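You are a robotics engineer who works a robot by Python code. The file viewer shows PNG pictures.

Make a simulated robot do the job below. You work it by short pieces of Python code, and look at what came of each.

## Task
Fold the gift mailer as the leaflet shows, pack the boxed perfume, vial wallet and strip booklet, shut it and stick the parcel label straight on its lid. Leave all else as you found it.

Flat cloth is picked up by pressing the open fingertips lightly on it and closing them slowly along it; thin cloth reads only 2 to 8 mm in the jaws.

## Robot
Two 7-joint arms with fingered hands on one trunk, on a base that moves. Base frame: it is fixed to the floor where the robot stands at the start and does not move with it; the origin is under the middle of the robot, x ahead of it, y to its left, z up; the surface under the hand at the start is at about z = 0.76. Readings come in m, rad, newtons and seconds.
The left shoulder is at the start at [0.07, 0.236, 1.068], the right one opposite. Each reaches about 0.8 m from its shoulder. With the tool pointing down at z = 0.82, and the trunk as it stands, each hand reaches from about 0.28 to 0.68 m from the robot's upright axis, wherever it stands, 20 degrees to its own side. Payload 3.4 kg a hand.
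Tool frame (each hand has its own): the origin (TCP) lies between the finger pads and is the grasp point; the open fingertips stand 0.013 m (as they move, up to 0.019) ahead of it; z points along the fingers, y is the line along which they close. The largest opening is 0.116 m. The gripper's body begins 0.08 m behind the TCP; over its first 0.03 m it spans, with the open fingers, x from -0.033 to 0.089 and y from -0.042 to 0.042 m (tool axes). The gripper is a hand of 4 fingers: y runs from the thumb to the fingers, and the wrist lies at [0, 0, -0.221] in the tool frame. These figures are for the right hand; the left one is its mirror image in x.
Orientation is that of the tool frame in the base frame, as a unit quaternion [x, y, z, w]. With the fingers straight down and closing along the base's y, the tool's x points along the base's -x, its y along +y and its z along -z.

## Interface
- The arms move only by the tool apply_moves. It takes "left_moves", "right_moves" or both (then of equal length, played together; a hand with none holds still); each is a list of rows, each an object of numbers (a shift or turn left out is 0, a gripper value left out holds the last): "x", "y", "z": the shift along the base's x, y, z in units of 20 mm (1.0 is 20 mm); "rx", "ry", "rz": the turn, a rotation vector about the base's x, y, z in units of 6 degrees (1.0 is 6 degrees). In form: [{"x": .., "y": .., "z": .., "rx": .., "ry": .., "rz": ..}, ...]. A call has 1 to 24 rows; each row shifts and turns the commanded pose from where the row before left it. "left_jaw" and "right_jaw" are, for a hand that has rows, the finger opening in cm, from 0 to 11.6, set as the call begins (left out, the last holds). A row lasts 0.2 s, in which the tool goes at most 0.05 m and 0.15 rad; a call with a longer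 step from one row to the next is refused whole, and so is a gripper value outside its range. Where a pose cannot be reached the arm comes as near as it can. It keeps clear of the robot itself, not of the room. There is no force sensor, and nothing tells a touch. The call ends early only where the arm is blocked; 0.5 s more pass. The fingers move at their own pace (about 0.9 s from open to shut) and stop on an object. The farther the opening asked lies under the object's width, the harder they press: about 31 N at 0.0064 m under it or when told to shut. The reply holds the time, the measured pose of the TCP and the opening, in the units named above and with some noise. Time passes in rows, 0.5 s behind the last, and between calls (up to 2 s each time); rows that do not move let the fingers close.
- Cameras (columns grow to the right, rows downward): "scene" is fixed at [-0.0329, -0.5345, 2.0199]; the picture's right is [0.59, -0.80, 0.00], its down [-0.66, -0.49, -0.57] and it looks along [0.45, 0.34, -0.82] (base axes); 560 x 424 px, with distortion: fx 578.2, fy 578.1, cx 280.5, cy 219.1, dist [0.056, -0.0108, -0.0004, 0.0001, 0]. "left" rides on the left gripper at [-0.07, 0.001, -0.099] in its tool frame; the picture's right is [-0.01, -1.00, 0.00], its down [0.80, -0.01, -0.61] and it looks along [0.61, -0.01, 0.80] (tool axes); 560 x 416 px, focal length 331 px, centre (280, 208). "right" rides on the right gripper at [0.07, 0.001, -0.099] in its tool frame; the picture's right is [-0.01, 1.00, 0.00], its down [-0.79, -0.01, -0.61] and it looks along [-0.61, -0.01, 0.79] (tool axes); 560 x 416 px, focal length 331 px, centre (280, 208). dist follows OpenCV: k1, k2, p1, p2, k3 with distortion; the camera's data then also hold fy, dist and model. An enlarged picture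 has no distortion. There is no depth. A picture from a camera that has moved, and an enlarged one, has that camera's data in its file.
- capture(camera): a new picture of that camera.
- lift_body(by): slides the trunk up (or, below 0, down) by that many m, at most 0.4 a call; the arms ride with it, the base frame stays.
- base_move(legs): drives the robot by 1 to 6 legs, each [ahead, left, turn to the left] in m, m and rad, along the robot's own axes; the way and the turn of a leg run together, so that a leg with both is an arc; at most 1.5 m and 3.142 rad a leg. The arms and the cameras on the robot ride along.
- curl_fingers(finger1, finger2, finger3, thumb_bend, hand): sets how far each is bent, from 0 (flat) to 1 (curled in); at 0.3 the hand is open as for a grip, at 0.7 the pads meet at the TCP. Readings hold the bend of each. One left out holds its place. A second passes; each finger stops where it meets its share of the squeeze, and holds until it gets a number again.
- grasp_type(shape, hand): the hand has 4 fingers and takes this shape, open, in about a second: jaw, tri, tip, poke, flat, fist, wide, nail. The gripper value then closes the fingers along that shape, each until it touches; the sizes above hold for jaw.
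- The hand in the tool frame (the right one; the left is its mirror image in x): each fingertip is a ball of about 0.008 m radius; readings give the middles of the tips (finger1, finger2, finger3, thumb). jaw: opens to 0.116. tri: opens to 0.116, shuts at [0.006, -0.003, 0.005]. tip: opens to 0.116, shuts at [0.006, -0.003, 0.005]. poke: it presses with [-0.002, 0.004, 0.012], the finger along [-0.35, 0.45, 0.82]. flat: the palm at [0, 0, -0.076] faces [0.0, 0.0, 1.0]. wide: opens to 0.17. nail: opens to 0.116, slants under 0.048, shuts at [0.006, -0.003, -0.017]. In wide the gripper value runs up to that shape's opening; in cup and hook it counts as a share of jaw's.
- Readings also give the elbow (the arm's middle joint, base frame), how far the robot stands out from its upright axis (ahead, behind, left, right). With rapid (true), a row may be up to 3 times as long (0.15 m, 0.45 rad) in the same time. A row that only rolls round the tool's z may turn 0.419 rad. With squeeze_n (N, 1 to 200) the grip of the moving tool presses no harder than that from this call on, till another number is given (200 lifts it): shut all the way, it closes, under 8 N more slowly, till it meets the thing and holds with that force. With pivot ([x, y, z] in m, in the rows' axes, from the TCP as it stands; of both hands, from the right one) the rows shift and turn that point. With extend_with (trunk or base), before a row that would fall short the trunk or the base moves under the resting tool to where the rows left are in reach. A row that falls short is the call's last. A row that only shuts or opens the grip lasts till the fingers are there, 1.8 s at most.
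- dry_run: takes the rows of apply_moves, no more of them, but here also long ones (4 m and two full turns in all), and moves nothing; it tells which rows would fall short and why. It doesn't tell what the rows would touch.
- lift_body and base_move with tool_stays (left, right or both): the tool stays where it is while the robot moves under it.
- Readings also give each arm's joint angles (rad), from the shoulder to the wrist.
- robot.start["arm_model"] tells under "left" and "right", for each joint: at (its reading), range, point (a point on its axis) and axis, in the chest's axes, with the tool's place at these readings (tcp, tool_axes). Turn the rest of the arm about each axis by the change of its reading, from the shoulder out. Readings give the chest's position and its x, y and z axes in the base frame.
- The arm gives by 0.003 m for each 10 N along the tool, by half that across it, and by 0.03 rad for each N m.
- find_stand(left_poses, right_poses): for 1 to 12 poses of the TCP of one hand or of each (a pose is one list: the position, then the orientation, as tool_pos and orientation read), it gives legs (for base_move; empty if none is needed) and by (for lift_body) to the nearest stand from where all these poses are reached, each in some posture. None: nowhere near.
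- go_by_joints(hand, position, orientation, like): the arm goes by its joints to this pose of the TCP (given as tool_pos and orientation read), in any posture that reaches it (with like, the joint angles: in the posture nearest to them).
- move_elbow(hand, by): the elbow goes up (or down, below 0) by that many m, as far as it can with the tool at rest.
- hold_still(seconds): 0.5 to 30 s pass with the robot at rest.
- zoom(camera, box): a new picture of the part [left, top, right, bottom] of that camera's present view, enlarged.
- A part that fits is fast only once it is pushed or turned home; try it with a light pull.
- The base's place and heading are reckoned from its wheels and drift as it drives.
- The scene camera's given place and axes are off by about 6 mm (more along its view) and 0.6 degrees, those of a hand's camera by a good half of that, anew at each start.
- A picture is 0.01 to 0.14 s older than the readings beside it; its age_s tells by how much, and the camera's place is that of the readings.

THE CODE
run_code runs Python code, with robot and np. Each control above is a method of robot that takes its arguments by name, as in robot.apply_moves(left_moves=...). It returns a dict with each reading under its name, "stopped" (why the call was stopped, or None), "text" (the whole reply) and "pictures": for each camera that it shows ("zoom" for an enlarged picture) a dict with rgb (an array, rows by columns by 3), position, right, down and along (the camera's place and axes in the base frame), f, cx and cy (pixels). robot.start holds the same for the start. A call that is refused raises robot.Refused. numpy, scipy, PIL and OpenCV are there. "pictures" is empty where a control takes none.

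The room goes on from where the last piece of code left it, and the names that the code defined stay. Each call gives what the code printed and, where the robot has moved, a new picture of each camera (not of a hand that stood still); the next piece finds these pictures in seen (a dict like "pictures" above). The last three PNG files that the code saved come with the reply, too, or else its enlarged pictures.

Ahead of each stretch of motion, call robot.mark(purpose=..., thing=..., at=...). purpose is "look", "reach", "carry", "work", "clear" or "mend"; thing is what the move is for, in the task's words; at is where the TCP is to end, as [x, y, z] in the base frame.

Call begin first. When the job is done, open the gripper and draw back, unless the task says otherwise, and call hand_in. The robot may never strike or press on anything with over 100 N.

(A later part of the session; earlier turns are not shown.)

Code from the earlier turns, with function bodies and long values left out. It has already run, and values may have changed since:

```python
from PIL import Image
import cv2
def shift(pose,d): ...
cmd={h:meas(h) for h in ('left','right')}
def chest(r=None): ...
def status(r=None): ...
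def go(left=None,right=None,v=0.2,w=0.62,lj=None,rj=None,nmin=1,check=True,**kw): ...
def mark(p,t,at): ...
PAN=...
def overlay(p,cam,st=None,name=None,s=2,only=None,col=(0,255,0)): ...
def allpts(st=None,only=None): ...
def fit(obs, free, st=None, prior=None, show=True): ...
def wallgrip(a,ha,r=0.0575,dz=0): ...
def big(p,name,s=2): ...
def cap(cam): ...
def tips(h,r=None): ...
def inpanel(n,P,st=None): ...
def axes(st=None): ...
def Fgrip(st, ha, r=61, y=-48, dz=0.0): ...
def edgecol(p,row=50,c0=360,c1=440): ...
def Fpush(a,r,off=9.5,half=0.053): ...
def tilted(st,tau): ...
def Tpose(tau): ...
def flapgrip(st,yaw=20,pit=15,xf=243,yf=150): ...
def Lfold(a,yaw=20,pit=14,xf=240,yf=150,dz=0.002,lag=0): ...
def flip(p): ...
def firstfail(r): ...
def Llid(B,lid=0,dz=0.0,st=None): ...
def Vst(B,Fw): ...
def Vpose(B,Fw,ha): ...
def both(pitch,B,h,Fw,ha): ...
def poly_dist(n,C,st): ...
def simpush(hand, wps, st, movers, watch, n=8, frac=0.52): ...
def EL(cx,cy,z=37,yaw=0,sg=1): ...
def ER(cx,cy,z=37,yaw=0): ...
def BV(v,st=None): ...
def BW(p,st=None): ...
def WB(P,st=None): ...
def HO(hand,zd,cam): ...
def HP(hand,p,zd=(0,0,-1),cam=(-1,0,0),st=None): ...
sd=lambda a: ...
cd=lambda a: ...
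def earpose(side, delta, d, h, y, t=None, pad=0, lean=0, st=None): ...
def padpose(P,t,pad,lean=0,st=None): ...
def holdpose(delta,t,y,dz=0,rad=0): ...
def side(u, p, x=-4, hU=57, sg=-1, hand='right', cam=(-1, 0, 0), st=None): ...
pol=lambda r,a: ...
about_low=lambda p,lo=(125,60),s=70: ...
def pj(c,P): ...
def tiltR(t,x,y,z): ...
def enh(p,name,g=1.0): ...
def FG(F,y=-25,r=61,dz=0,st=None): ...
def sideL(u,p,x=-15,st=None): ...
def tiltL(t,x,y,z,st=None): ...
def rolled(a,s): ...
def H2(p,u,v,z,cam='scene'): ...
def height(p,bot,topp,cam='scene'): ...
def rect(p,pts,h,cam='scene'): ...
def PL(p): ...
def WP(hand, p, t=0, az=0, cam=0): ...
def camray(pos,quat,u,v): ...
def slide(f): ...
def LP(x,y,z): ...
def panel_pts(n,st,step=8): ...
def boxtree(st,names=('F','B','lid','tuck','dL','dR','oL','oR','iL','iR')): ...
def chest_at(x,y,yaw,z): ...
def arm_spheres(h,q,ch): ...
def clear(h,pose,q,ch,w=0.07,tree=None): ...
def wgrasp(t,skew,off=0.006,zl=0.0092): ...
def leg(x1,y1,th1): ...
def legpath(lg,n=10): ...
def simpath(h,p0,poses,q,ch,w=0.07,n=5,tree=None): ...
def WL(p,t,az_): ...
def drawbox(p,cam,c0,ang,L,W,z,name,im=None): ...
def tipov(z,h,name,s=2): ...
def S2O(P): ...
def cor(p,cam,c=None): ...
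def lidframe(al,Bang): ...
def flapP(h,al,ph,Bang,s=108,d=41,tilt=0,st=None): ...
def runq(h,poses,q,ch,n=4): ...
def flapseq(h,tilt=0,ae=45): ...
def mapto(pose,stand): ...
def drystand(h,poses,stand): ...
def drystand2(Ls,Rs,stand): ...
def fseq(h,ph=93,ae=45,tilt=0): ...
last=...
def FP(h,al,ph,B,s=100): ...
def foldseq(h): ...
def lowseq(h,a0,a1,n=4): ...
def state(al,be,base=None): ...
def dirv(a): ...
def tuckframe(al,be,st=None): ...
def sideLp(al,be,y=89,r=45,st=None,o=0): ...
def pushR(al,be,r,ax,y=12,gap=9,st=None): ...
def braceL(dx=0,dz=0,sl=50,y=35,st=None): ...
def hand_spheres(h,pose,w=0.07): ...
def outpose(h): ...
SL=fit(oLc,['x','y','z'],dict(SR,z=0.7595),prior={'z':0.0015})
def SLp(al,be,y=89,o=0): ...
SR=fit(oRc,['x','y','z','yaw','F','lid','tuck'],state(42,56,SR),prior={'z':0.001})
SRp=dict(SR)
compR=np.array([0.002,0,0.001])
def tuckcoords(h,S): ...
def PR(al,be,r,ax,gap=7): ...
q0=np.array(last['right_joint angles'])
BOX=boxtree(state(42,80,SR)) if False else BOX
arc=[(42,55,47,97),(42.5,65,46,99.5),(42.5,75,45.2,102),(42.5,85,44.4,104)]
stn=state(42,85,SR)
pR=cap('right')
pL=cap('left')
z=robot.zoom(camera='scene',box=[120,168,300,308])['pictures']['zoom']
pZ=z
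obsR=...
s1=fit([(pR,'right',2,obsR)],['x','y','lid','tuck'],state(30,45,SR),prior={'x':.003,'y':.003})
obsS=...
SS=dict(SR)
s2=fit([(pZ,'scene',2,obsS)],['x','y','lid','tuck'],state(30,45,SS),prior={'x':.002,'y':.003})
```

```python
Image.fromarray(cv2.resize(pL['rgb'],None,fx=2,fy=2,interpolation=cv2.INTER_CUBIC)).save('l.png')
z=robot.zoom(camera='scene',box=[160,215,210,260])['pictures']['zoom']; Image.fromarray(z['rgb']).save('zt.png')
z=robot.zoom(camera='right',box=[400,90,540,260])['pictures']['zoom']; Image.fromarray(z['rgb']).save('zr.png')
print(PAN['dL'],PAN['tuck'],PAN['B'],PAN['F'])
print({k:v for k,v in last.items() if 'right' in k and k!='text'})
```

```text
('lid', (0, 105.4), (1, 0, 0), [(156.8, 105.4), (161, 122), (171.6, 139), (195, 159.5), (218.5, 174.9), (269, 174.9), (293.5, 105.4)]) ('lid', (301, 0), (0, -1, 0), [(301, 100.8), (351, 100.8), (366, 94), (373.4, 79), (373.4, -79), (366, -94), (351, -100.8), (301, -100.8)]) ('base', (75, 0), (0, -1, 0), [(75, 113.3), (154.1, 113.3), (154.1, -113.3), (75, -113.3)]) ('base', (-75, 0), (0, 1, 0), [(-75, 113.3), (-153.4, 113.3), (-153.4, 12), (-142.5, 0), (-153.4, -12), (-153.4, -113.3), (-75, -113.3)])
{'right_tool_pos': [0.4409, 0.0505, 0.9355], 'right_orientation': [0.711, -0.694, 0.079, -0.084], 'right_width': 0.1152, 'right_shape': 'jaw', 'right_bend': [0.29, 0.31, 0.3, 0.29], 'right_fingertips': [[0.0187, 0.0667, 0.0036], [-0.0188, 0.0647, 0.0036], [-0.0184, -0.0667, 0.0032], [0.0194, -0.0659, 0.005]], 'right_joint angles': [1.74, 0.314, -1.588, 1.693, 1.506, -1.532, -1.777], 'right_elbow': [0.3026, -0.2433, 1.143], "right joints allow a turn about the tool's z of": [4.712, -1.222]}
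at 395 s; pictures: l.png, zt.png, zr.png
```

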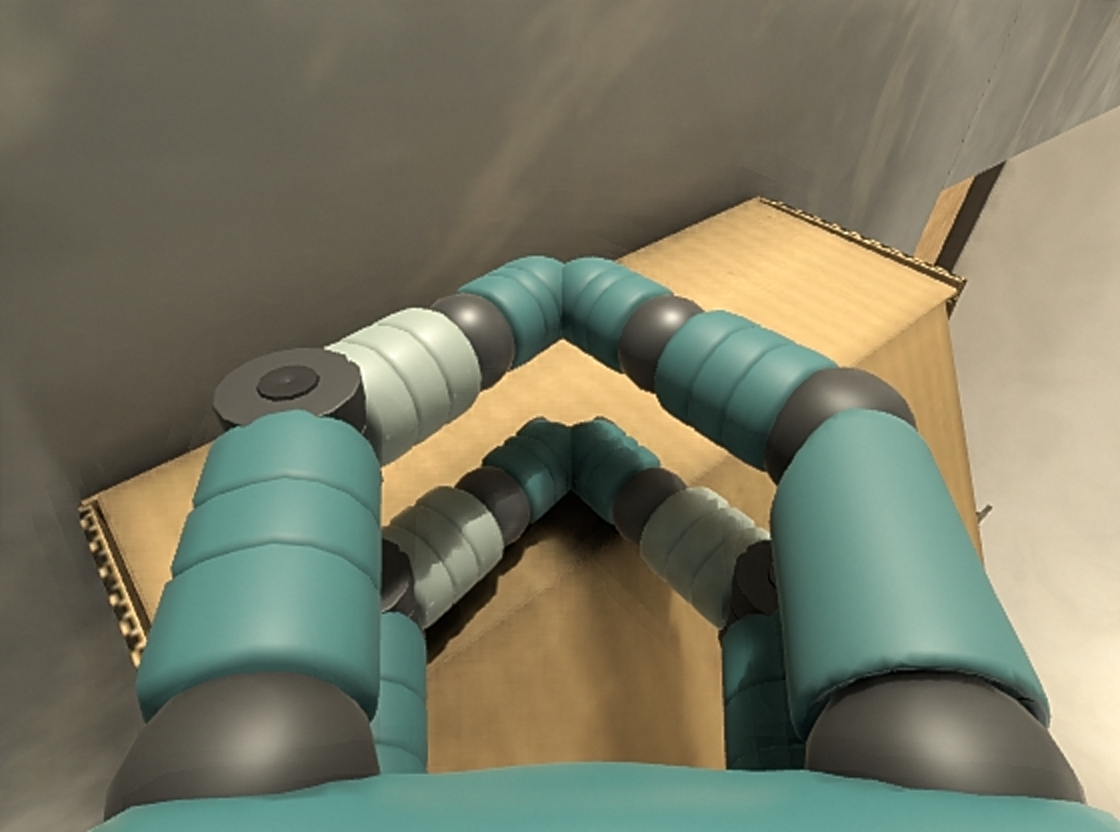

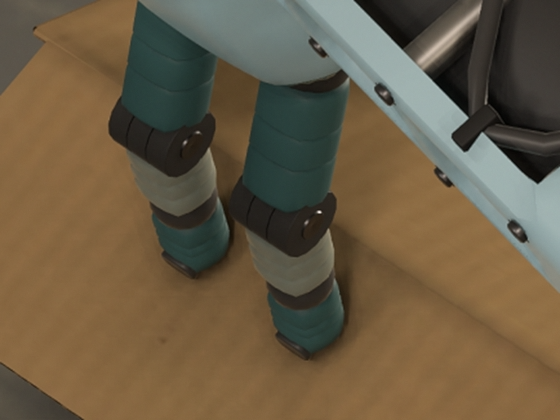

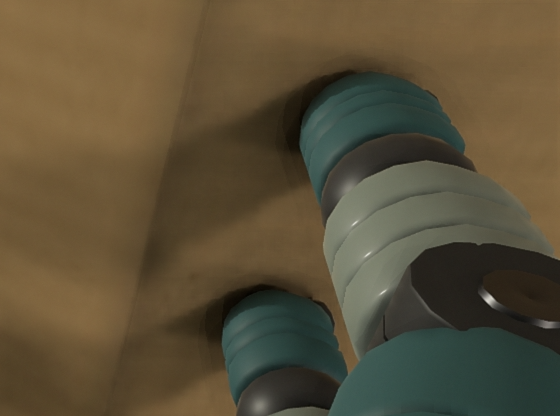

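```python
obsL=[(758,197,'B',75,-113.3),(84,500,'B',75,113.3),(957,291,'B',154.1,-113.3),(140,625,'B',75,113.3,154.1,113.3),(980,530,'lid',154.1,-105.4,301,-105.4)]
overlay(pL,'left',state(30,40,SL),'oL.png',only=['B'])
obsL2=[(700,226,'B',75,-113.3,75,113.3),(150,472,'B',75,-113.3,75,113.3),(980,530,'lid',154.1,-105.4,301,-105.4),(860,358,'B',154.1,-113.3,154.1,113.3),(450,650,'B',154.1,-113.3,154.1,113.3),(762,203,'B',75,-113.3,154.1,-113.3),(100,510,'B',75,113.3,154.1,113.3)]
s3=fit([(pL,'left',2,obsL2)],['x','y','yaw','lid'],state(30,40,SL)); print(180-s3['B']-s3['lid'])
overlay(pL,'left',s3,'oL.png',only=['B','lid'])
print('brace tips in box',np.round(WB(np.array(tips('left')),s3),1))
```

```text
{'x': (0.4536, 0.0009), 'y': (0.0392, 0.0012), 'yaw': (0.4, 0.6), 'lid': (59.4, 1.1)}
res mm [0.5 0.6 0.  0.8 1.4 0.  0. ]
30.26423527723191
Traceback (most recent call last):
  File "code224", line 6, in <module>
    print('brace tips in box',np.round(WB(np.array(tips('left')),s3),1))
                                       ~~^^^^^^^^^^^^^^^^^^^^^^^^^^^
  File "code70", line 6, in WB
    st=st or ST; return np.array(axes(st))@(np.array(P)-np.array([st['x'],st['y'],st['z']]))*1000
                        ~~~~~~~~~~~~~~~~~~^^~~~~~~~~~~~~~~~~~~~~~~~~~~~~~~~~~~~~~~~~~~~~~~~~
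ValueError: matmul: Input operand 1 has a mismatch in its core dimension 0, with gufunc signature (n?,k),(k,m?)->(n?,m?) (size 4 is different from 3)
at 395 s; pictures: oL.png
```

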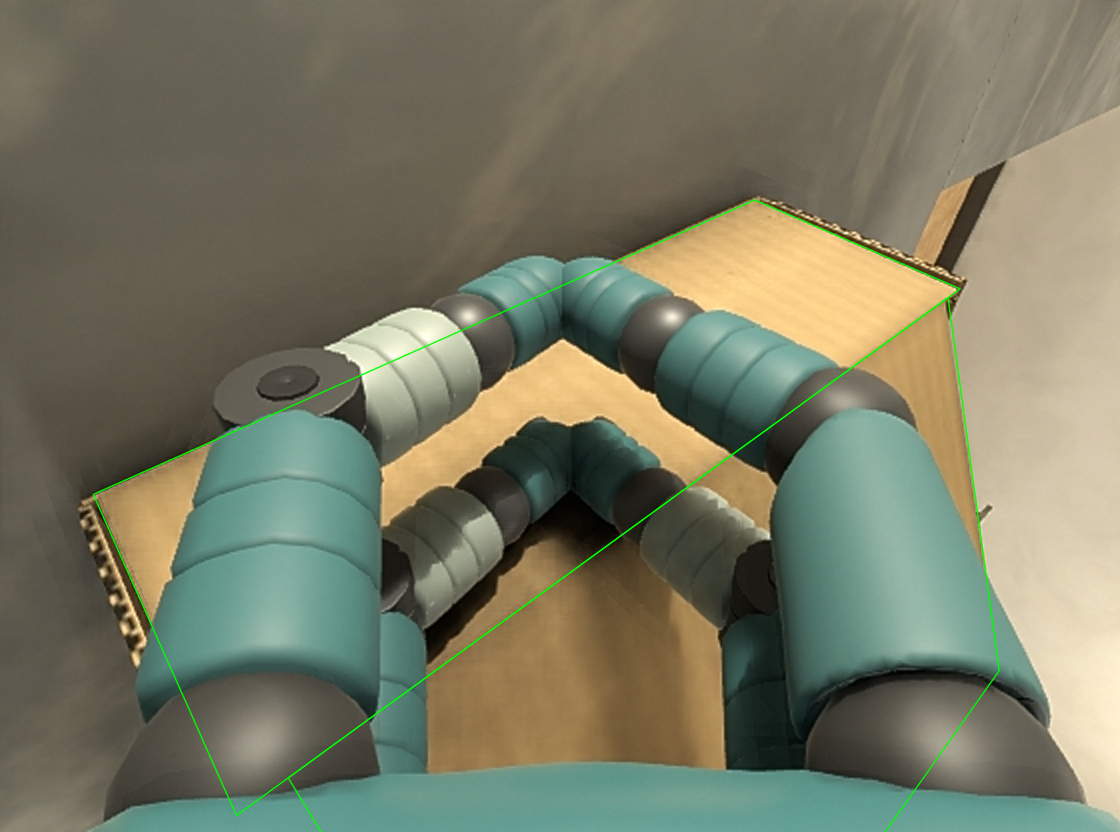

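```python
SR=dict(SR); SR.update(x=.455,y=.041,yaw=.7); SL=dict(SL); SL.update(x=.452,y=.039,yaw=.6)
def PR(al,be,r,ax,gap=9,cx=0.0,cz=0.0,y=10): return shift(pushR(al,be,r,ax,y=y,gap=gap,st=SR),(cx,0,cz))
def chk(a):
    al,be,r,ax=a[:4]; T,t,no=tuckframe(al,be,SR); C=T+r*t+9*no; Fa=C+132*dirv(ax-90); H,u,n=lidframe(al,SR['B'])
    print(a,'tip',np.round(C[[0,2]],1),'edge',np.round((T+72.4*t)[[0,2]],1),'far clr',round(float(-(Fa-H)@n)-10,1),'pad ang',90-al+be-ax,'rho',round(float(np.linalg.norm(C-H)),1))
print([np.round(WB(p,SR),1) for p in tips('right')])
A=[(28,38,34,100),(23,38,48,96),(18,39,60,94)]
Bk=[(18,48,59,95),(18,56,58,97),(18,64,57,99),(18,73,56,102),(18,82,55,104)]
for a in A+Bk: chk(a)
simpath('right',cmd['right'],[PR(*a) for a in A+Bk],np.array(last['right_joint angles']),chest(),0.116)
print(cmd['right'][0])
```

```text
[array([-77.8,  -9.7, 156.6]), array([-76.4,  27.8, 157.2]), array([ 51.4,  28.8, 187.7]), array([ 51.5,  -9. , 185.6])]
(28, 38, 34, 100) tip [-89.8 150.8] edge [-126.1  135.3] far clr 57.4 pad ang 0 rho 179.4
(23, 38, 48, 96) tip [-109.   132.6] edge [-130.2  117.6] far clr 31.5 pad ang 9 rho 191.2
(18, 39, 60, 94) tip [-124.   111.3] edge [-132.3   98.4] far clr 8.7 pad ang 17 rho 201.2
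(18, 48, 59, 95) tip [-120.3  102.7] edge [-127.4   88.2] far clr 3.8 pad ang 25 rho 196.3
(18, 56, 58, 97) tip [-116.    95.8] edge [-121.8   79.8] far clr 2.7 pad ang 31 rho 191.3
(18, 64, 57, 99) tip [-110.8   89.6] edge [-115.    72.3] far clr 2.6 pad ang 37 rho 185.7
(18, 73, 56, 102) tip [-104.2   83.7] edge [-106.3   65.1] far clr 5.1 pad ang 43 rho 178.9
(18, 82, 55, 104) tip [-96.9  78.9] edge [-96.5  59.3] far clr 6.7 pad ang 50 rho 171.5
Traceback (most recent call last):
  File "code70", line 4, in BW
    st=st or ST; return np.array([st['x'],st['y'],st['z']])+BV(np.array(p,float)/1000,st)
                                                            ~~^^^^^^^^^^^^^^^^^^^^^^^^^^^
  File "code70", line 2, in BV
    ex,ey,ez=axes(st or ST); return v[0]*ex+v[1]*ey+v[2]*ez
             ~~~~^^^^^^^^^^
  File "code24", line 3, in axes
    R,_=frame('base',st or ST); return R[:,0],R[:,1],R[:,2]
        ~~~~~^^^^^^^^^^^^^^^^^
  File "code17", line 22, in frame
    if n=='base': return RZ(st['yaw'])@RY(st['pitch'])@RX(st['roll']),A(st['x'],st['y'],st['z'])
                                                                      ~^^^^^^^^^^^^^^^^^^^^^^^^^
TypeError: 'list' object is not callable
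at 395 s; pictures: none, as the robot has not moved
```

```python
def A(*a): return np.array(a,float)
pathA=[(28,38,34,100),(23,38,48,96),(18.5,39,60,95)]
pathB=[(18.5,48,59,96),(18.5,56,58,98),(18.5,64,57,100),(18.5,73,56,102.5),(19,82,55,104.5)]
for a in pathA+pathB: chk(a)
simpath('right',cmd['right'],[PR(*a) for a in pathA+pathB],np.array(last['right_joint angles']),chest(),0.116)
print(cmd['right'][0], BW((0,0,0),SR))
```

```text
(28, 38, 34, 100) tip [-89.8 150.8] edge [-126.1  135.3] far clr 57.4 pad ang 0 rho 179.4
(23, 38, 48, 96) tip [-109.   132.6] edge [-130.2  117.6] far clr 31.5 pad ang 9 rho 191.2
(18.5, 39, 60, 95) tip [-123.7  113. ] edge [-132.2  100.2] far clr 11.9 pad ang 15.5 rho 201.2
(18.5, 48, 59, 96) tip [-120.1  104.4] edge [-127.4   89.9] far clr 6.9 pad ang 23.5 rho 196.3
(18.5, 56, 58, 98) tip [-115.8   97.4] edge [-121.8   81.5] far clr 5.8 pad ang 29.5 rho 191.3
(18.5, 64, 57, 100) tip [-110.7   91.2] edge [-115.1   73.9] far clr 5.7 pad ang 35.5 rho 185.7
(18.5, 73, 56, 102.5) tip [-104.2   85.2] edge [-106.4   66.6] far clr 7.1 pad ang 42.0 rho 178.9
(19, 82, 55, 104.5) tip [-96.9  81.9] edge [-96.8  62.3] far clr 9.6 pad ang 48.5 rho 171.5
[0.429 0.051 0.927] err 0.000 [ 1.72  0.31 -1.59  1.68  1.54 -1.55 -1.77] {'leaf': 0.343, 'box': -0.005, 'wall': 0.465, 'table': 0.144} [ 0.3  -0.24  1.14]
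[0.411 0.05  0.905] err 0.000 [ 1.68  0.31 -1.6   1.7   1.57 -1.54 -1.76] {'leaf': 0.341, 'box': -0.006, 'wall': 0.48, 'table': 0.125} [ 0.31 -0.24  1.13]
[0.396 0.05  0.884] err 0.000 [ 1.64  0.32 -1.63  1.75  1.55 -1.51 -1.72] {'leaf': 0.34, 'box': -0.009, 'wall': 0.497, 'table': 0.106} [ 0.31 -0.25  1.12]
[0.4   0.05  0.876] err 0.000 [ 1.64  0.32 -1.64  1.75  1.52 -1.49 -1.71] {'leaf': 0.336, 'box': -0.008, 'wall': 0.506, 'table': 0.097} [ 0.31 -0.25  1.11]
[0.404 0.05  0.872] err 0.000 [ 1.64  0.32 -1.66  1.77  1.48 -1.48 -1.7 ] {'leaf': 0.333, 'box': -0.008, 'wall': 0.502, 'table': 0.09} [ 0.31 -0.25  1.11]
[0.408 0.05  0.868] err 0.000 [ 1.63  0.32 -1.67  1.78  1.44 -1.46 -1.68] {'leaf': 0.33, 'box': -0.005, 'wall': 0.498, 'table': 0.084} [ 0.31 -0.25  1.11]
[0.414 0.051 0.864] err 0.000 [ 1.64  0.32 -1.69  1.79  1.39 -1.44 -1.66] {'leaf': 0.328, 'box': -0.006, 'wall': 0.492, 'table': 0.078} [ 0.31 -0.25  1.11]
[0.421 0.051 0.863] err 0.000 [ 1.64  0.32 -1.7   1.8   1.36 -1.43 -1.65] {'leaf': 0.325, 'box': -0.005, 'wall': 0.486, 'table': 0.075} [ 0.31 -0.25  1.11]
[0.4438 0.0507 0.9351] [0.455  0.041  0.7601]
at 395 s; pictures: none, as the robot has not moved
```

```python
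mark('mend','tuck flap of the gift mailer',PR(*pathA[-1])[0])
go(right=[PR(*a) for a in pathA],v=0.06,w=0.3)
status()
def look(al,be,box=[120,178,300,318]):
    global pR,pL,pZ
    pR=cap('right'); pL=cap('left')
    overlay(pR,'right',state(al,be,SR),'oR.png',only=['lid','tuck','F'])
    overlay(pL,'left',state(al,be,SL),'oL.png',only=['lid','tuck','B'])
    pZ=robot.zoom(camera='scene',box=box)['pictures']['zoom']
    overlay(pZ,'scene',state(al,be,SS),'zs.png',only=['lid','tuck','F','oR'])
    print(tuckcoords('right',state(al,be,SR)), [np.round(WB(p,SR),1) for p in tips('right')])
SS=dict(SR); SS.update(x=.449,y=.039)
look(18.5,39)
```

```text
left [0.5541 0.0751 0.8251] err mm [-1.  -1.1  0.4] deg [-0.3  0.  -0.5] w 0.0 q [ 1.17  0.27 -1.08  0.85 -1.42  1.36 -1.19] elb [0.29 0.33 1.01]
right [0.3934 0.0509 0.8838] err mm [-3.1  0.6  0. ] deg [ 0.2  0.2 -0.1] w 0.1156 q [ 1.64  0.33 -1.63  1.77  1.54 -1.51 -1.7 ] elb [ 0.31 -0.25  1.12]
stopped None t 396.8 chest [-0.0295, 0.0472, 1.1007] base [-0.0302, 0.0458, 0.007]
[[ 63.1  -7.9 -12. ]
 [ 62.9  30.4 -11.1]
 [-65.9  29.   23.7]
 [-64.5  -8.9  25.4]] [array([-127.7,   -7.9,  114.5]), array([-127.1,   30.3,  113.7]), array([  5.3,  28.9, 126.2]), array([  4.6,  -8.9, 124.2])]
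at 397 s; pictures: scene, right, oR.png, oL.png, zs.png
```

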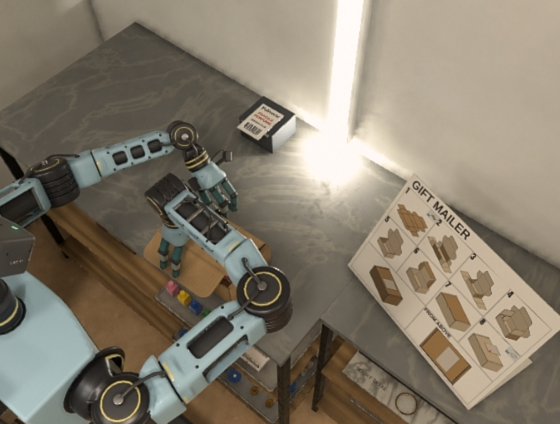

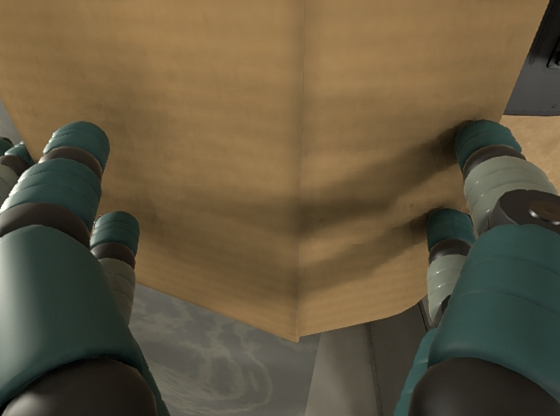

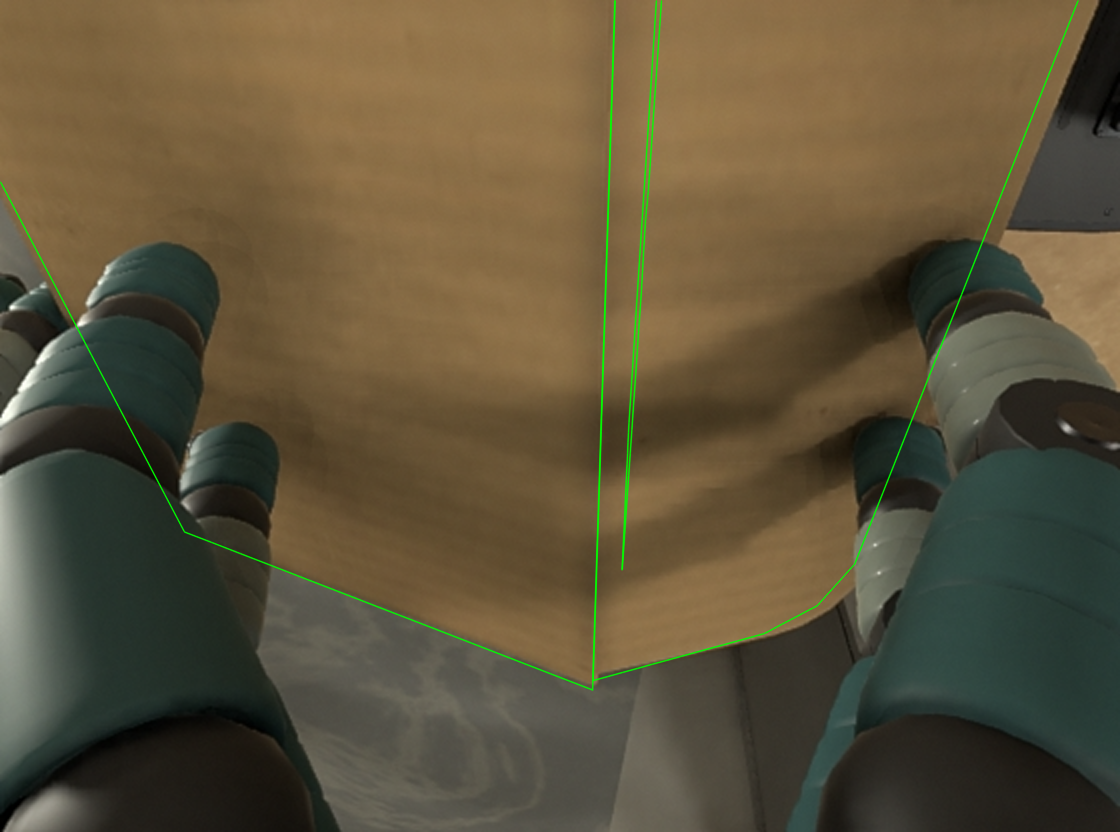

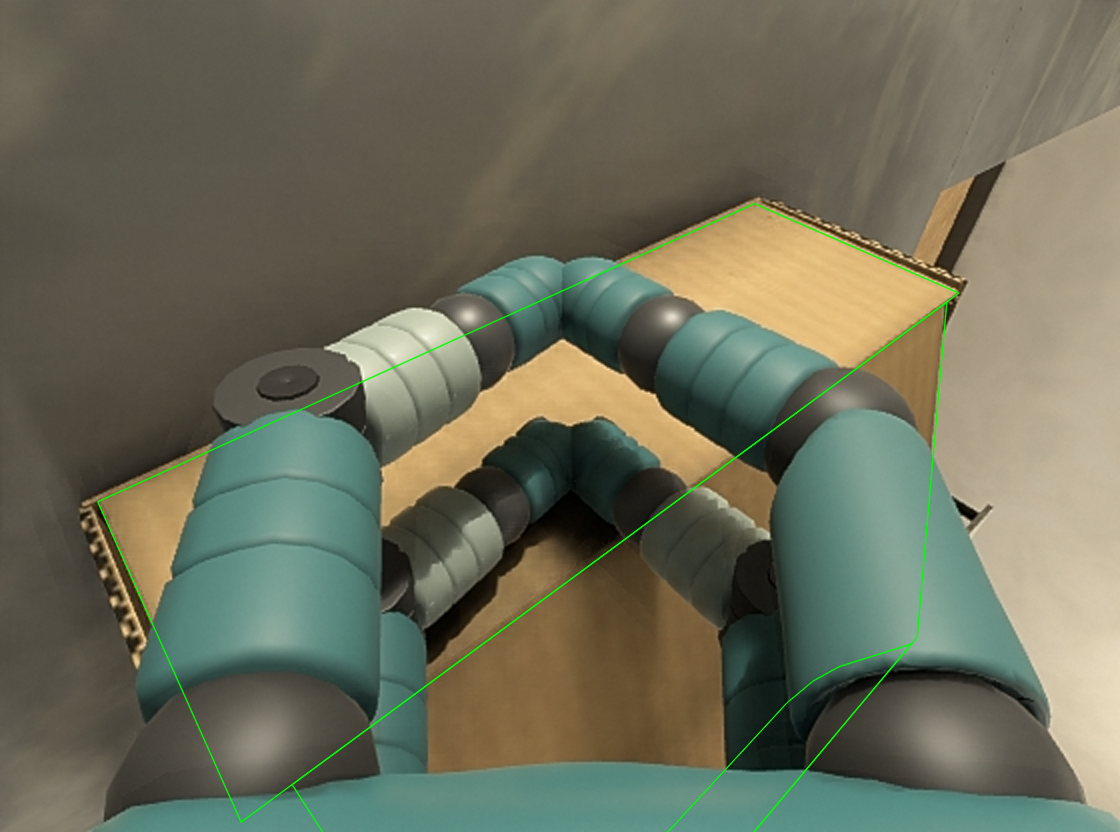

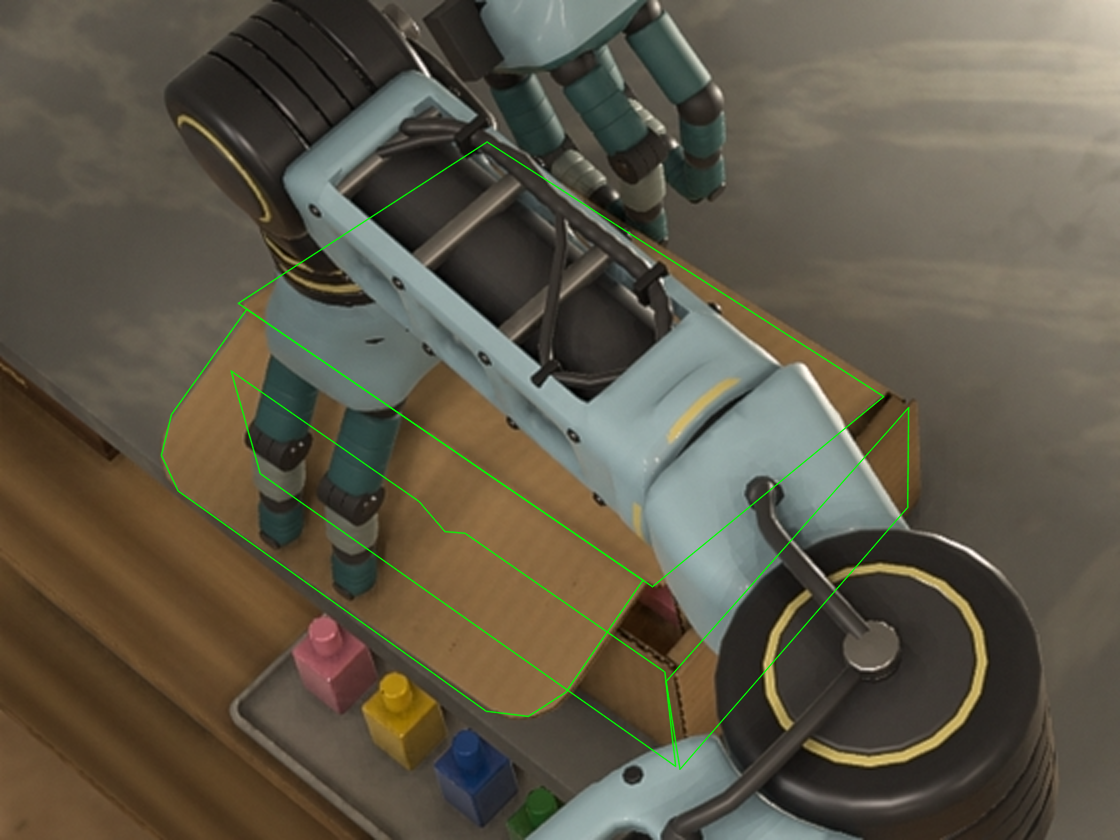

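```python
pathB=[(19,42,62.5,95.5),(19,49,61.7,96.5),(19,56,61,98.5),(19,64,60.2,100.5),(19,73,59.3,103),(19.5,82,58.3,105)]
for a in pathB: chk(a)
W=[PR(*a,cx=0.003,cz=-0.0005) for a in pathB]
mark('work','tuck flap of the gift mailer',W[-1][0])
go(right=W,v=0.03,w=0.2)
status()
look(19.5,82)
```

```text
(19, 42, 62.5, 95.5) tip [-125.   110.7] edge [-130.6   98.5] far clr 9.6 pad ang 17.5 rho 202.0
(19, 49, 61.7, 96.5) tip [-121.9  103.7] edge [-126.6   90.6] far clr 6.2 pad ang 23.5 rho 198.0
(19, 56, 61, 98.5) tip [-118.1   97.3] edge [-121.8   83.2] far clr 5.4 pad ang 28.5 rho 193.5
(19, 64, 60.2, 100.5) tip [-112.9   90.6] edge [-115.1   75.6] far clr 4.8 pad ang 34.5 rho 187.8
(19, 73, 59.3, 103) tip [-106.1   84.1] edge [-106.5   68.2] far clr 5.9 pad ang 41 rho 180.7
(19.5, 82, 58.3, 105) tip [-98.4  80.4] edge [-96.9  63.8] far clr 8.3 pad ang 47.5 rho 173.0
left [0.5545 0.0753 0.8254] err mm [-0.6 -0.9  0.7] deg [-0.2 -0.  -0.3] w 0.0 q [ 1.17  0.27 -1.08  0.84 -1.42  1.36 -1.2 ] elb [0.29 0.33 1.01]
right [0.4185 0.051  0.8618] err mm [-3.4  0.4 -0.1] deg [ 0.2  0.7 -0.1] w 0.1158 q [ 1.63  0.33 -1.7   1.81  1.35 -1.43 -1.64] elb [ 0.31 -0.25  1.11]
stopped None t 398.8 chest [-0.03, 0.0472, 1.1007] base [-0.0302, 0.0458, 0.007]
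[[ 57.9  -8.1 -11.1]
 [ 58.5  29.4 -11.4]
 [-31.8  28.8  88.4]
 [-29.7  -9.1  89. ]] [array([-100.2,   -8.1,   81.7]), array([-100.7,   29.3,   81.3]), array([ 29.1,  28.7, 115.2]), array([ 28.7,  -9.1, 113.1])]
at 399 s; pictures: scene, right, oR.png, oL.png, zs.png
```

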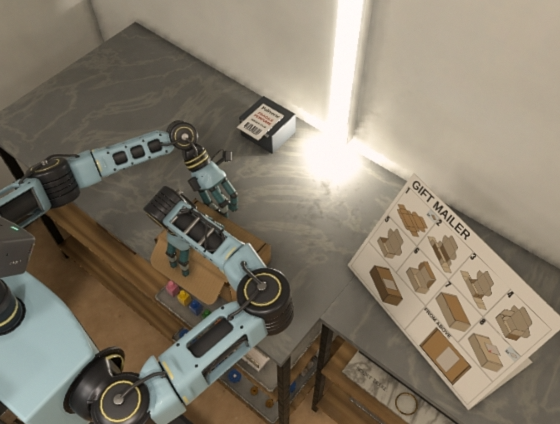

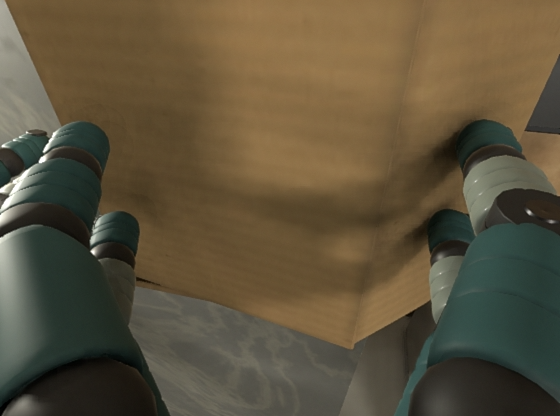

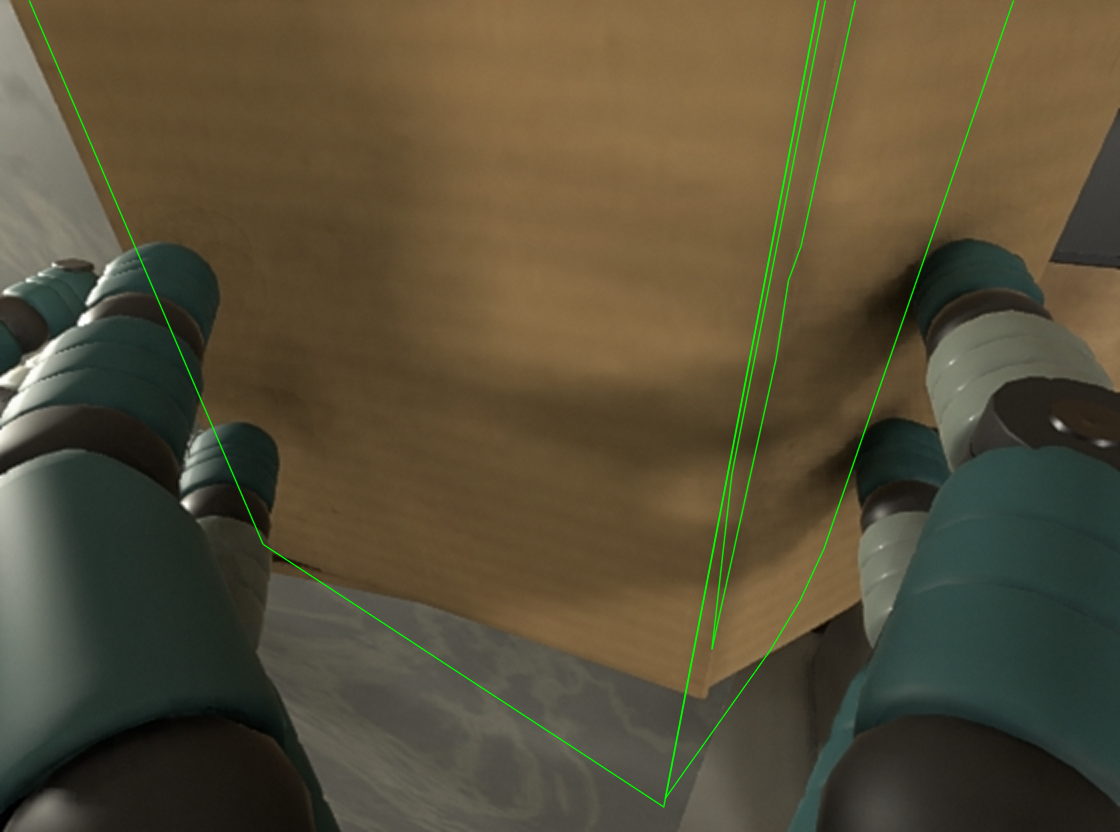

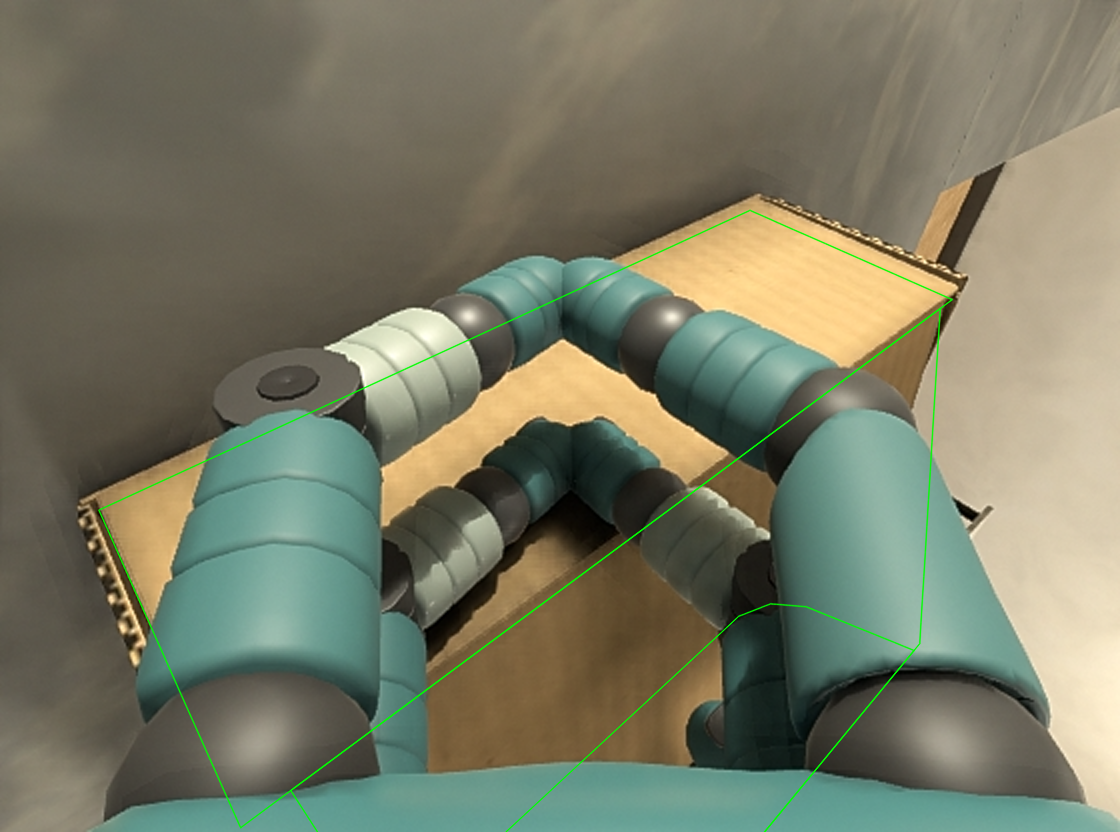

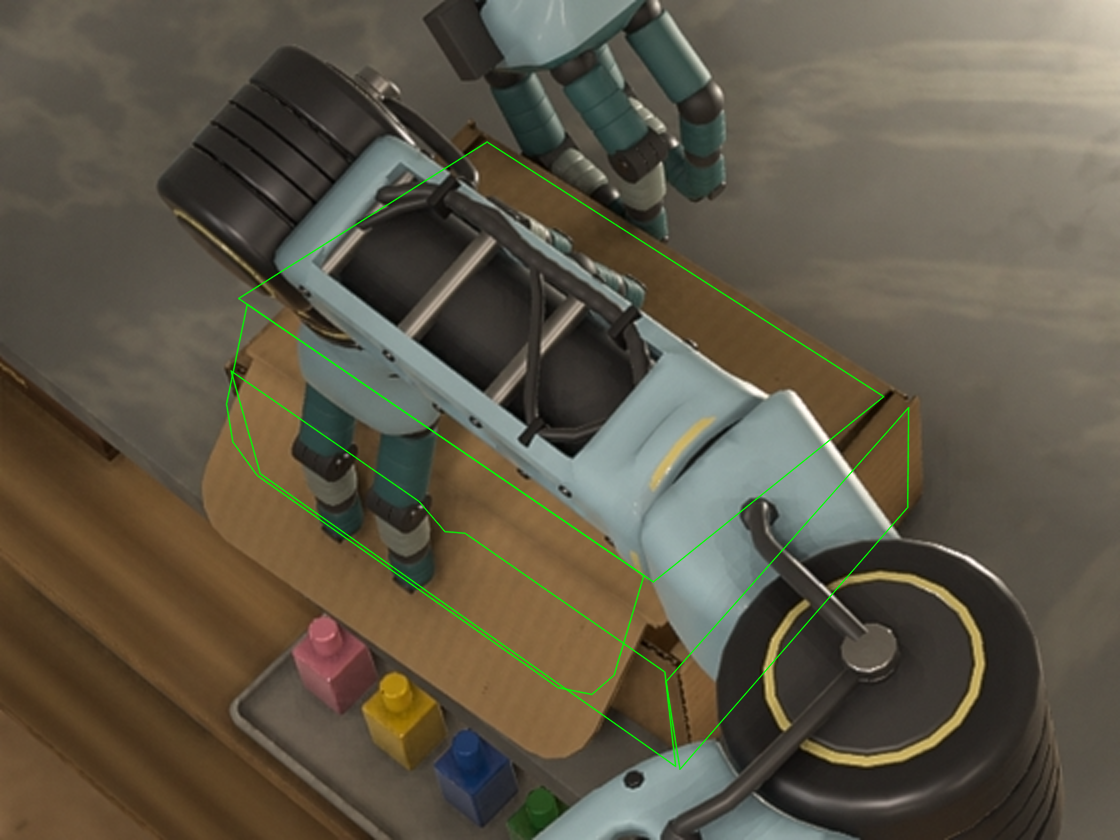

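```python
obsR=[(705,698,'lid',301,105.4),(70,130,'lid',154.1,-105.4,154.1,105.4),(835,60,'lid',301,-105.4,301,105.4),(765,400,'lid',301,-105.4,301,105.4),(850,610,'tuck',301,100.8,351,100.8),(1085,180,'tuck',373.4,-79,373.4,79),(520,635,'lid',154.1,105.4,301,105.4)]
s1=fit([(pR,'right',2,obsR)],['x','y','lid','tuck'],state(10,50,SR),prior={'x':.002,'y':.002})
print('alpha',180-s1['B']-s1['lid'])
obsS=[(250,560,'tuck',373.4,-79,373.4,79),(480,725,'tuck',373.4,-79,373.4,79),(228,415,'tuck',301,100.8,351,100.8),(622,675,'tuck',301,-100.8,351,-100.8),(245,352,'lid',301,105.4),(890,392,'lid',154.1,-105.4)]
s2=fit([(pZ,'scene',2,obsS)],['x','y','lid','tuck'],state(10,50,SS),prior={'x':.002,'y':.003})
print('alpha',180-s2['B']-s2['lid'])
overlay(pR,'right',s1,'oR.png',only=['lid','tuck','F'])
overlay(pZ,'scene',s2,'zs.png',only=['lid','tuck','F','oR'])
print(tuckcoords('right',s1))
```

```text
{'x': (0.4561, 0.0008), 'y': (0.0412, 0.0019), 'lid': (81.9, 0.7), 'tuck': (49.2, 1.6)}
res mm [1.3 1.8 0.5 0.  0.4 0.3 0.1]
alpha 7.773055495800037
{'x': (0.4514, 0.0012), 'y': (0.0381, 0.0011), 'lid': (83.1, 0.9), 'tuck': (49.5, 2.2)}
res mm [0.  0.1 0.2 0.6 0.3 0.7]
alpha 6.555918320097376
[[ 34.2  -8.3  -7.5]
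 [ 34.9  29.2  -7.5]
 [-85.2  28.6  53.1]
 [-83.5  -9.3  54.4]]
at 399 s; pictures: oR.png, zs.png
```

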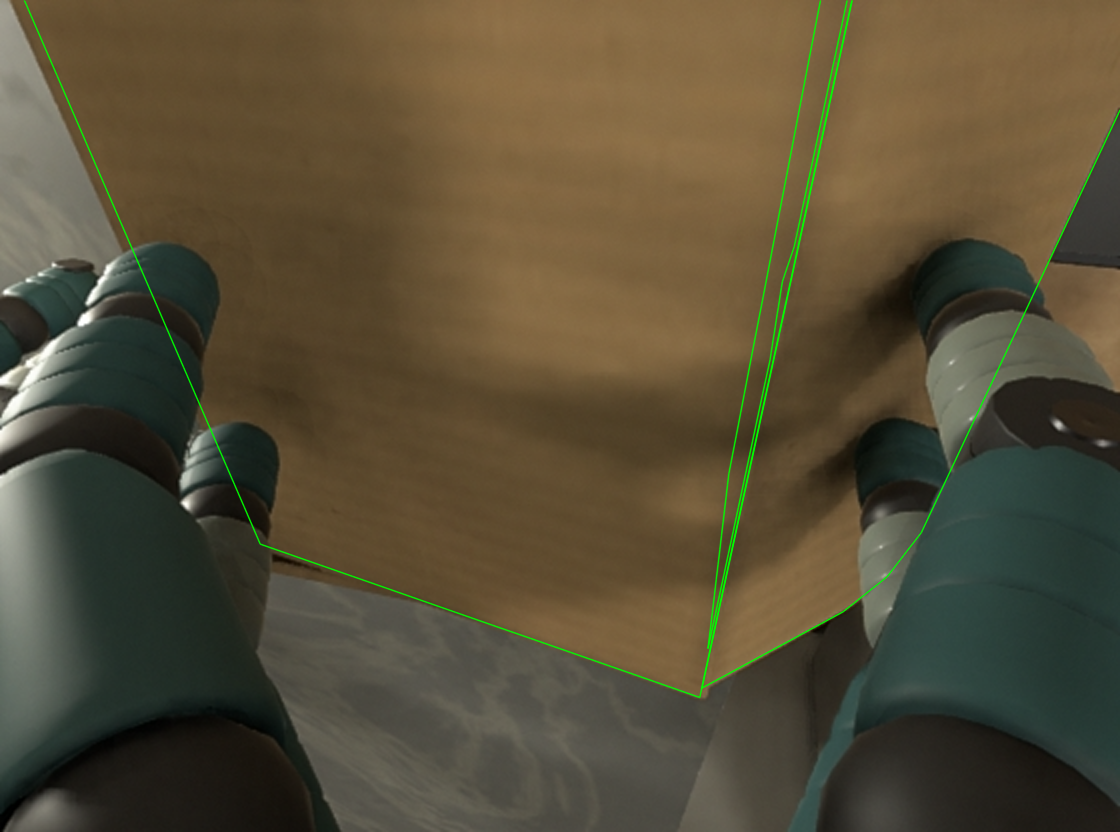

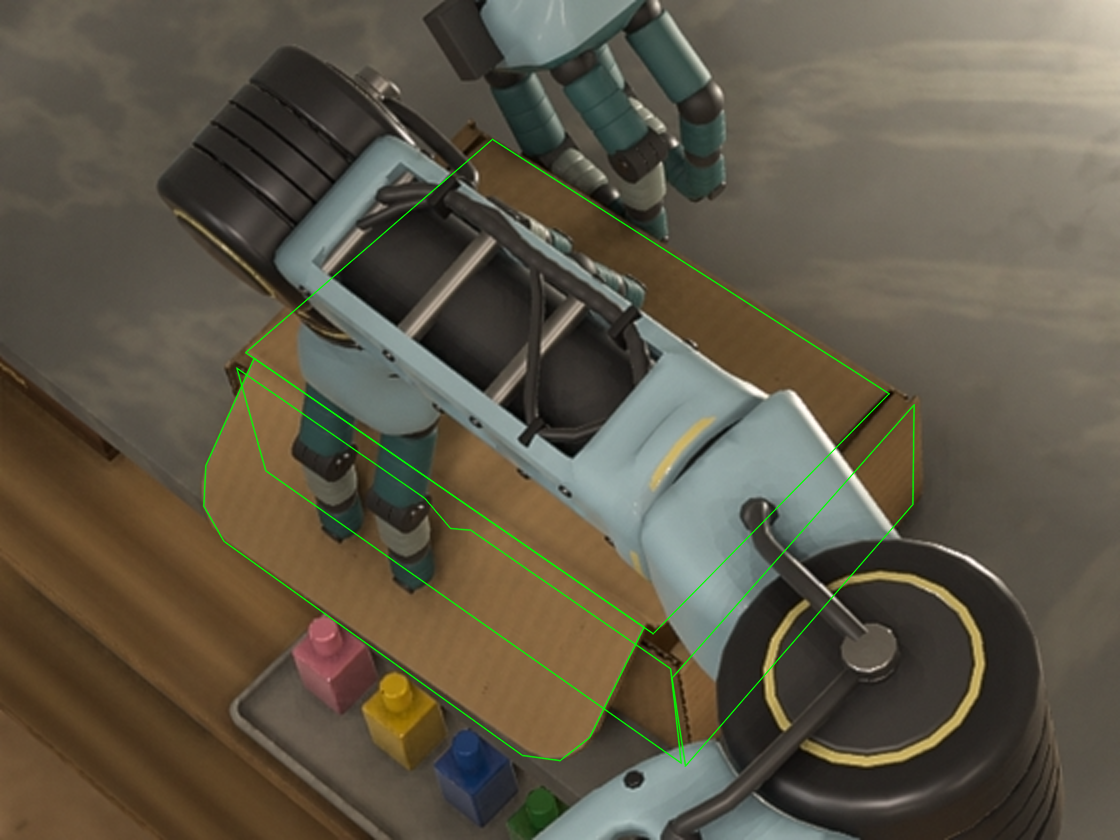

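```python
from scipy.optimize import brentq
SR.update(x=.456,y=.041); SS.update(x=.451,y=.038)
Prim=A(-74.2,0,78.4)
def rimclr(al,be):
    T,t,no=tuckframe(al,be,SR); return -(Prim-T)@no-1.5
for be in (50,55,60,65,70,75,80,84,88,92,96,100):
    out=[]
    for c_ in (0,3):
        al=brentq(lambda a:rimclr(a,be)-c_,-3,45); T,t,no=tuckframe(al,be,SR); out.append((round(al,1),round(float((Prim-T)@t),1)))
    print(be,out)
print([np.round(WB(p,SR),1) for p in tips('right')])
```

```text
50 [(1.6, 5.2), (3.3, 8.5)]
55 [(1.9, 5.9), (3.8, 9.8)]
60 [(2.3, 6.9), (4.4, 11.4)]
65 [(2.8, 8.1), (5.2, 13.5)]
70 [(3.5, 9.9), (6.2, 16.3)]
75 [(4.5, 12.4), (7.7, 20.1)]
80 [(6.1, 16.4), (9.8, 25.6)]
84 [(8.0, 21.4), (12.1, 31.6)]
88 [(10.8, 28.6), (15.2, 39.6)]
92 [(14.8, 38.9), (19.2, 49.8)]
96 [(20.0, 52.0), (24.1, 62.2)]
100 [(26.1, 67.3), (29.8, 76.4)]
[array([-101.1,   -8. ,   81.7]), array([-101.7,   29.4,   81.3]), array([ 28.1,  28.7, 115.2]), array([ 27.7,  -9.1, 113.1])]
at 399 s; pictures: none, as the robot has not moved
```

```python
pathC=[(5.5,54,38,107),(5,62,39,109),(6,71,39,111),(8,80,39,112)]
for a in pathC: chk(a)
W=[PR(*a,gap=8,cx=0.003,cz=-0.0005) for a in pathC]
simpath('right',cmd['right'],W,np.array(last['right_joint angles']),chest(),0.116)
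mark('work','tuck flap of the gift mailer',W[-1][0])
go(right=W,v=0.03,w=0.2)
status()
look(8,80)
```

```text
(5.5, 54, 38, 107) tip [-103.2   70.6] edge [-119.2   38.9] far clr 15.1 pad ang 31.5 rho 177.9
(5, 62, 39, 109) tip [-100.1   64.1] edge [-110.8   31.1] far clr 13.5 pad ang 38 rho 175.4
(6, 71, 39, 111) tip [-95.8  62.9] edge [-101.7   28.8] far clr 16.0 pad ang 44 rho 171.1
(8, 80, 39, 112) tip [-91.1  65.2] edge [-92.9  30.6] far clr 19.2 pad ang 50 rho 166.3
[0.418 0.051 0.854] err 0.000 [ 1.62  0.32 -1.73  1.83  1.28 -1.41 -1.6 ] {'leaf': 0.324, 'box': -0.012, 'wall': 0.486, 'table': 0.062} [ 0.31 -0.25  1.11]
[0.42  0.051 0.849] err 0.000 [ 1.62  0.32 -1.75  1.85  1.23 -1.4  -1.57] {'leaf': 0.323, 'box': -0.013, 'wall': 0.487, 'table': 0.056} [ 0.31 -0.25  1.11]
[0.424 0.051 0.85 ] err 0.000 [ 1.62  0.32 -1.76  1.86  1.2  -1.39 -1.55] {'leaf': 0.323, 'box': -0.013, 'wall': 0.485, 'table': 0.055} [ 0.31 -0.25  1.11]
[0.428 0.051 0.854] err 0.000 [ 1.63  0.32 -1.76  1.86  1.19 -1.39 -1.55] {'leaf': 0.323, 'box': -0.015, 'wall': 0.481, 'table': 0.055} [ 0.31 -0.25  1.11]
left [0.5548 0.075  0.8257] err mm [-0.3 -1.2  1. ] deg [-0.2 -0.2 -0.2] w 0.0 q [ 1.17  0.26 -1.08  0.83 -1.42  1.36 -1.2 ] elb [0.29 0.33 1.01]
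right [0.4227 0.0511 0.8549] err mm [-5.4  0.5  1.1] deg [ 0.2  1.1 -0.2] w 0.1158 q [ 1.64  0.33 -1.76  1.88  1.21 -1.39 -1.54] elb [ 0.31 -0.25  1.12]
stopped None t 400.7 chest [-0.0304, 0.0474, 1.104] base [-0.0302, 0.0458, 0.007]
[[ 38.3  -8.5 -14.7]
 [ 38.8  29.7 -14.6]
 [-47.   28.6  91.3]
 [-44.9  -9.3  91.7]] [array([-96.4,  -8.5,  67.5]), array([-96.5,  29.6,  66.9]), array([ 30.4,  28.5, 115.7]), array([ 30.1,  -9.2, 113.5])]
at 401 s; pictures: scene, right, oR.png, oL.png, zs.png
```

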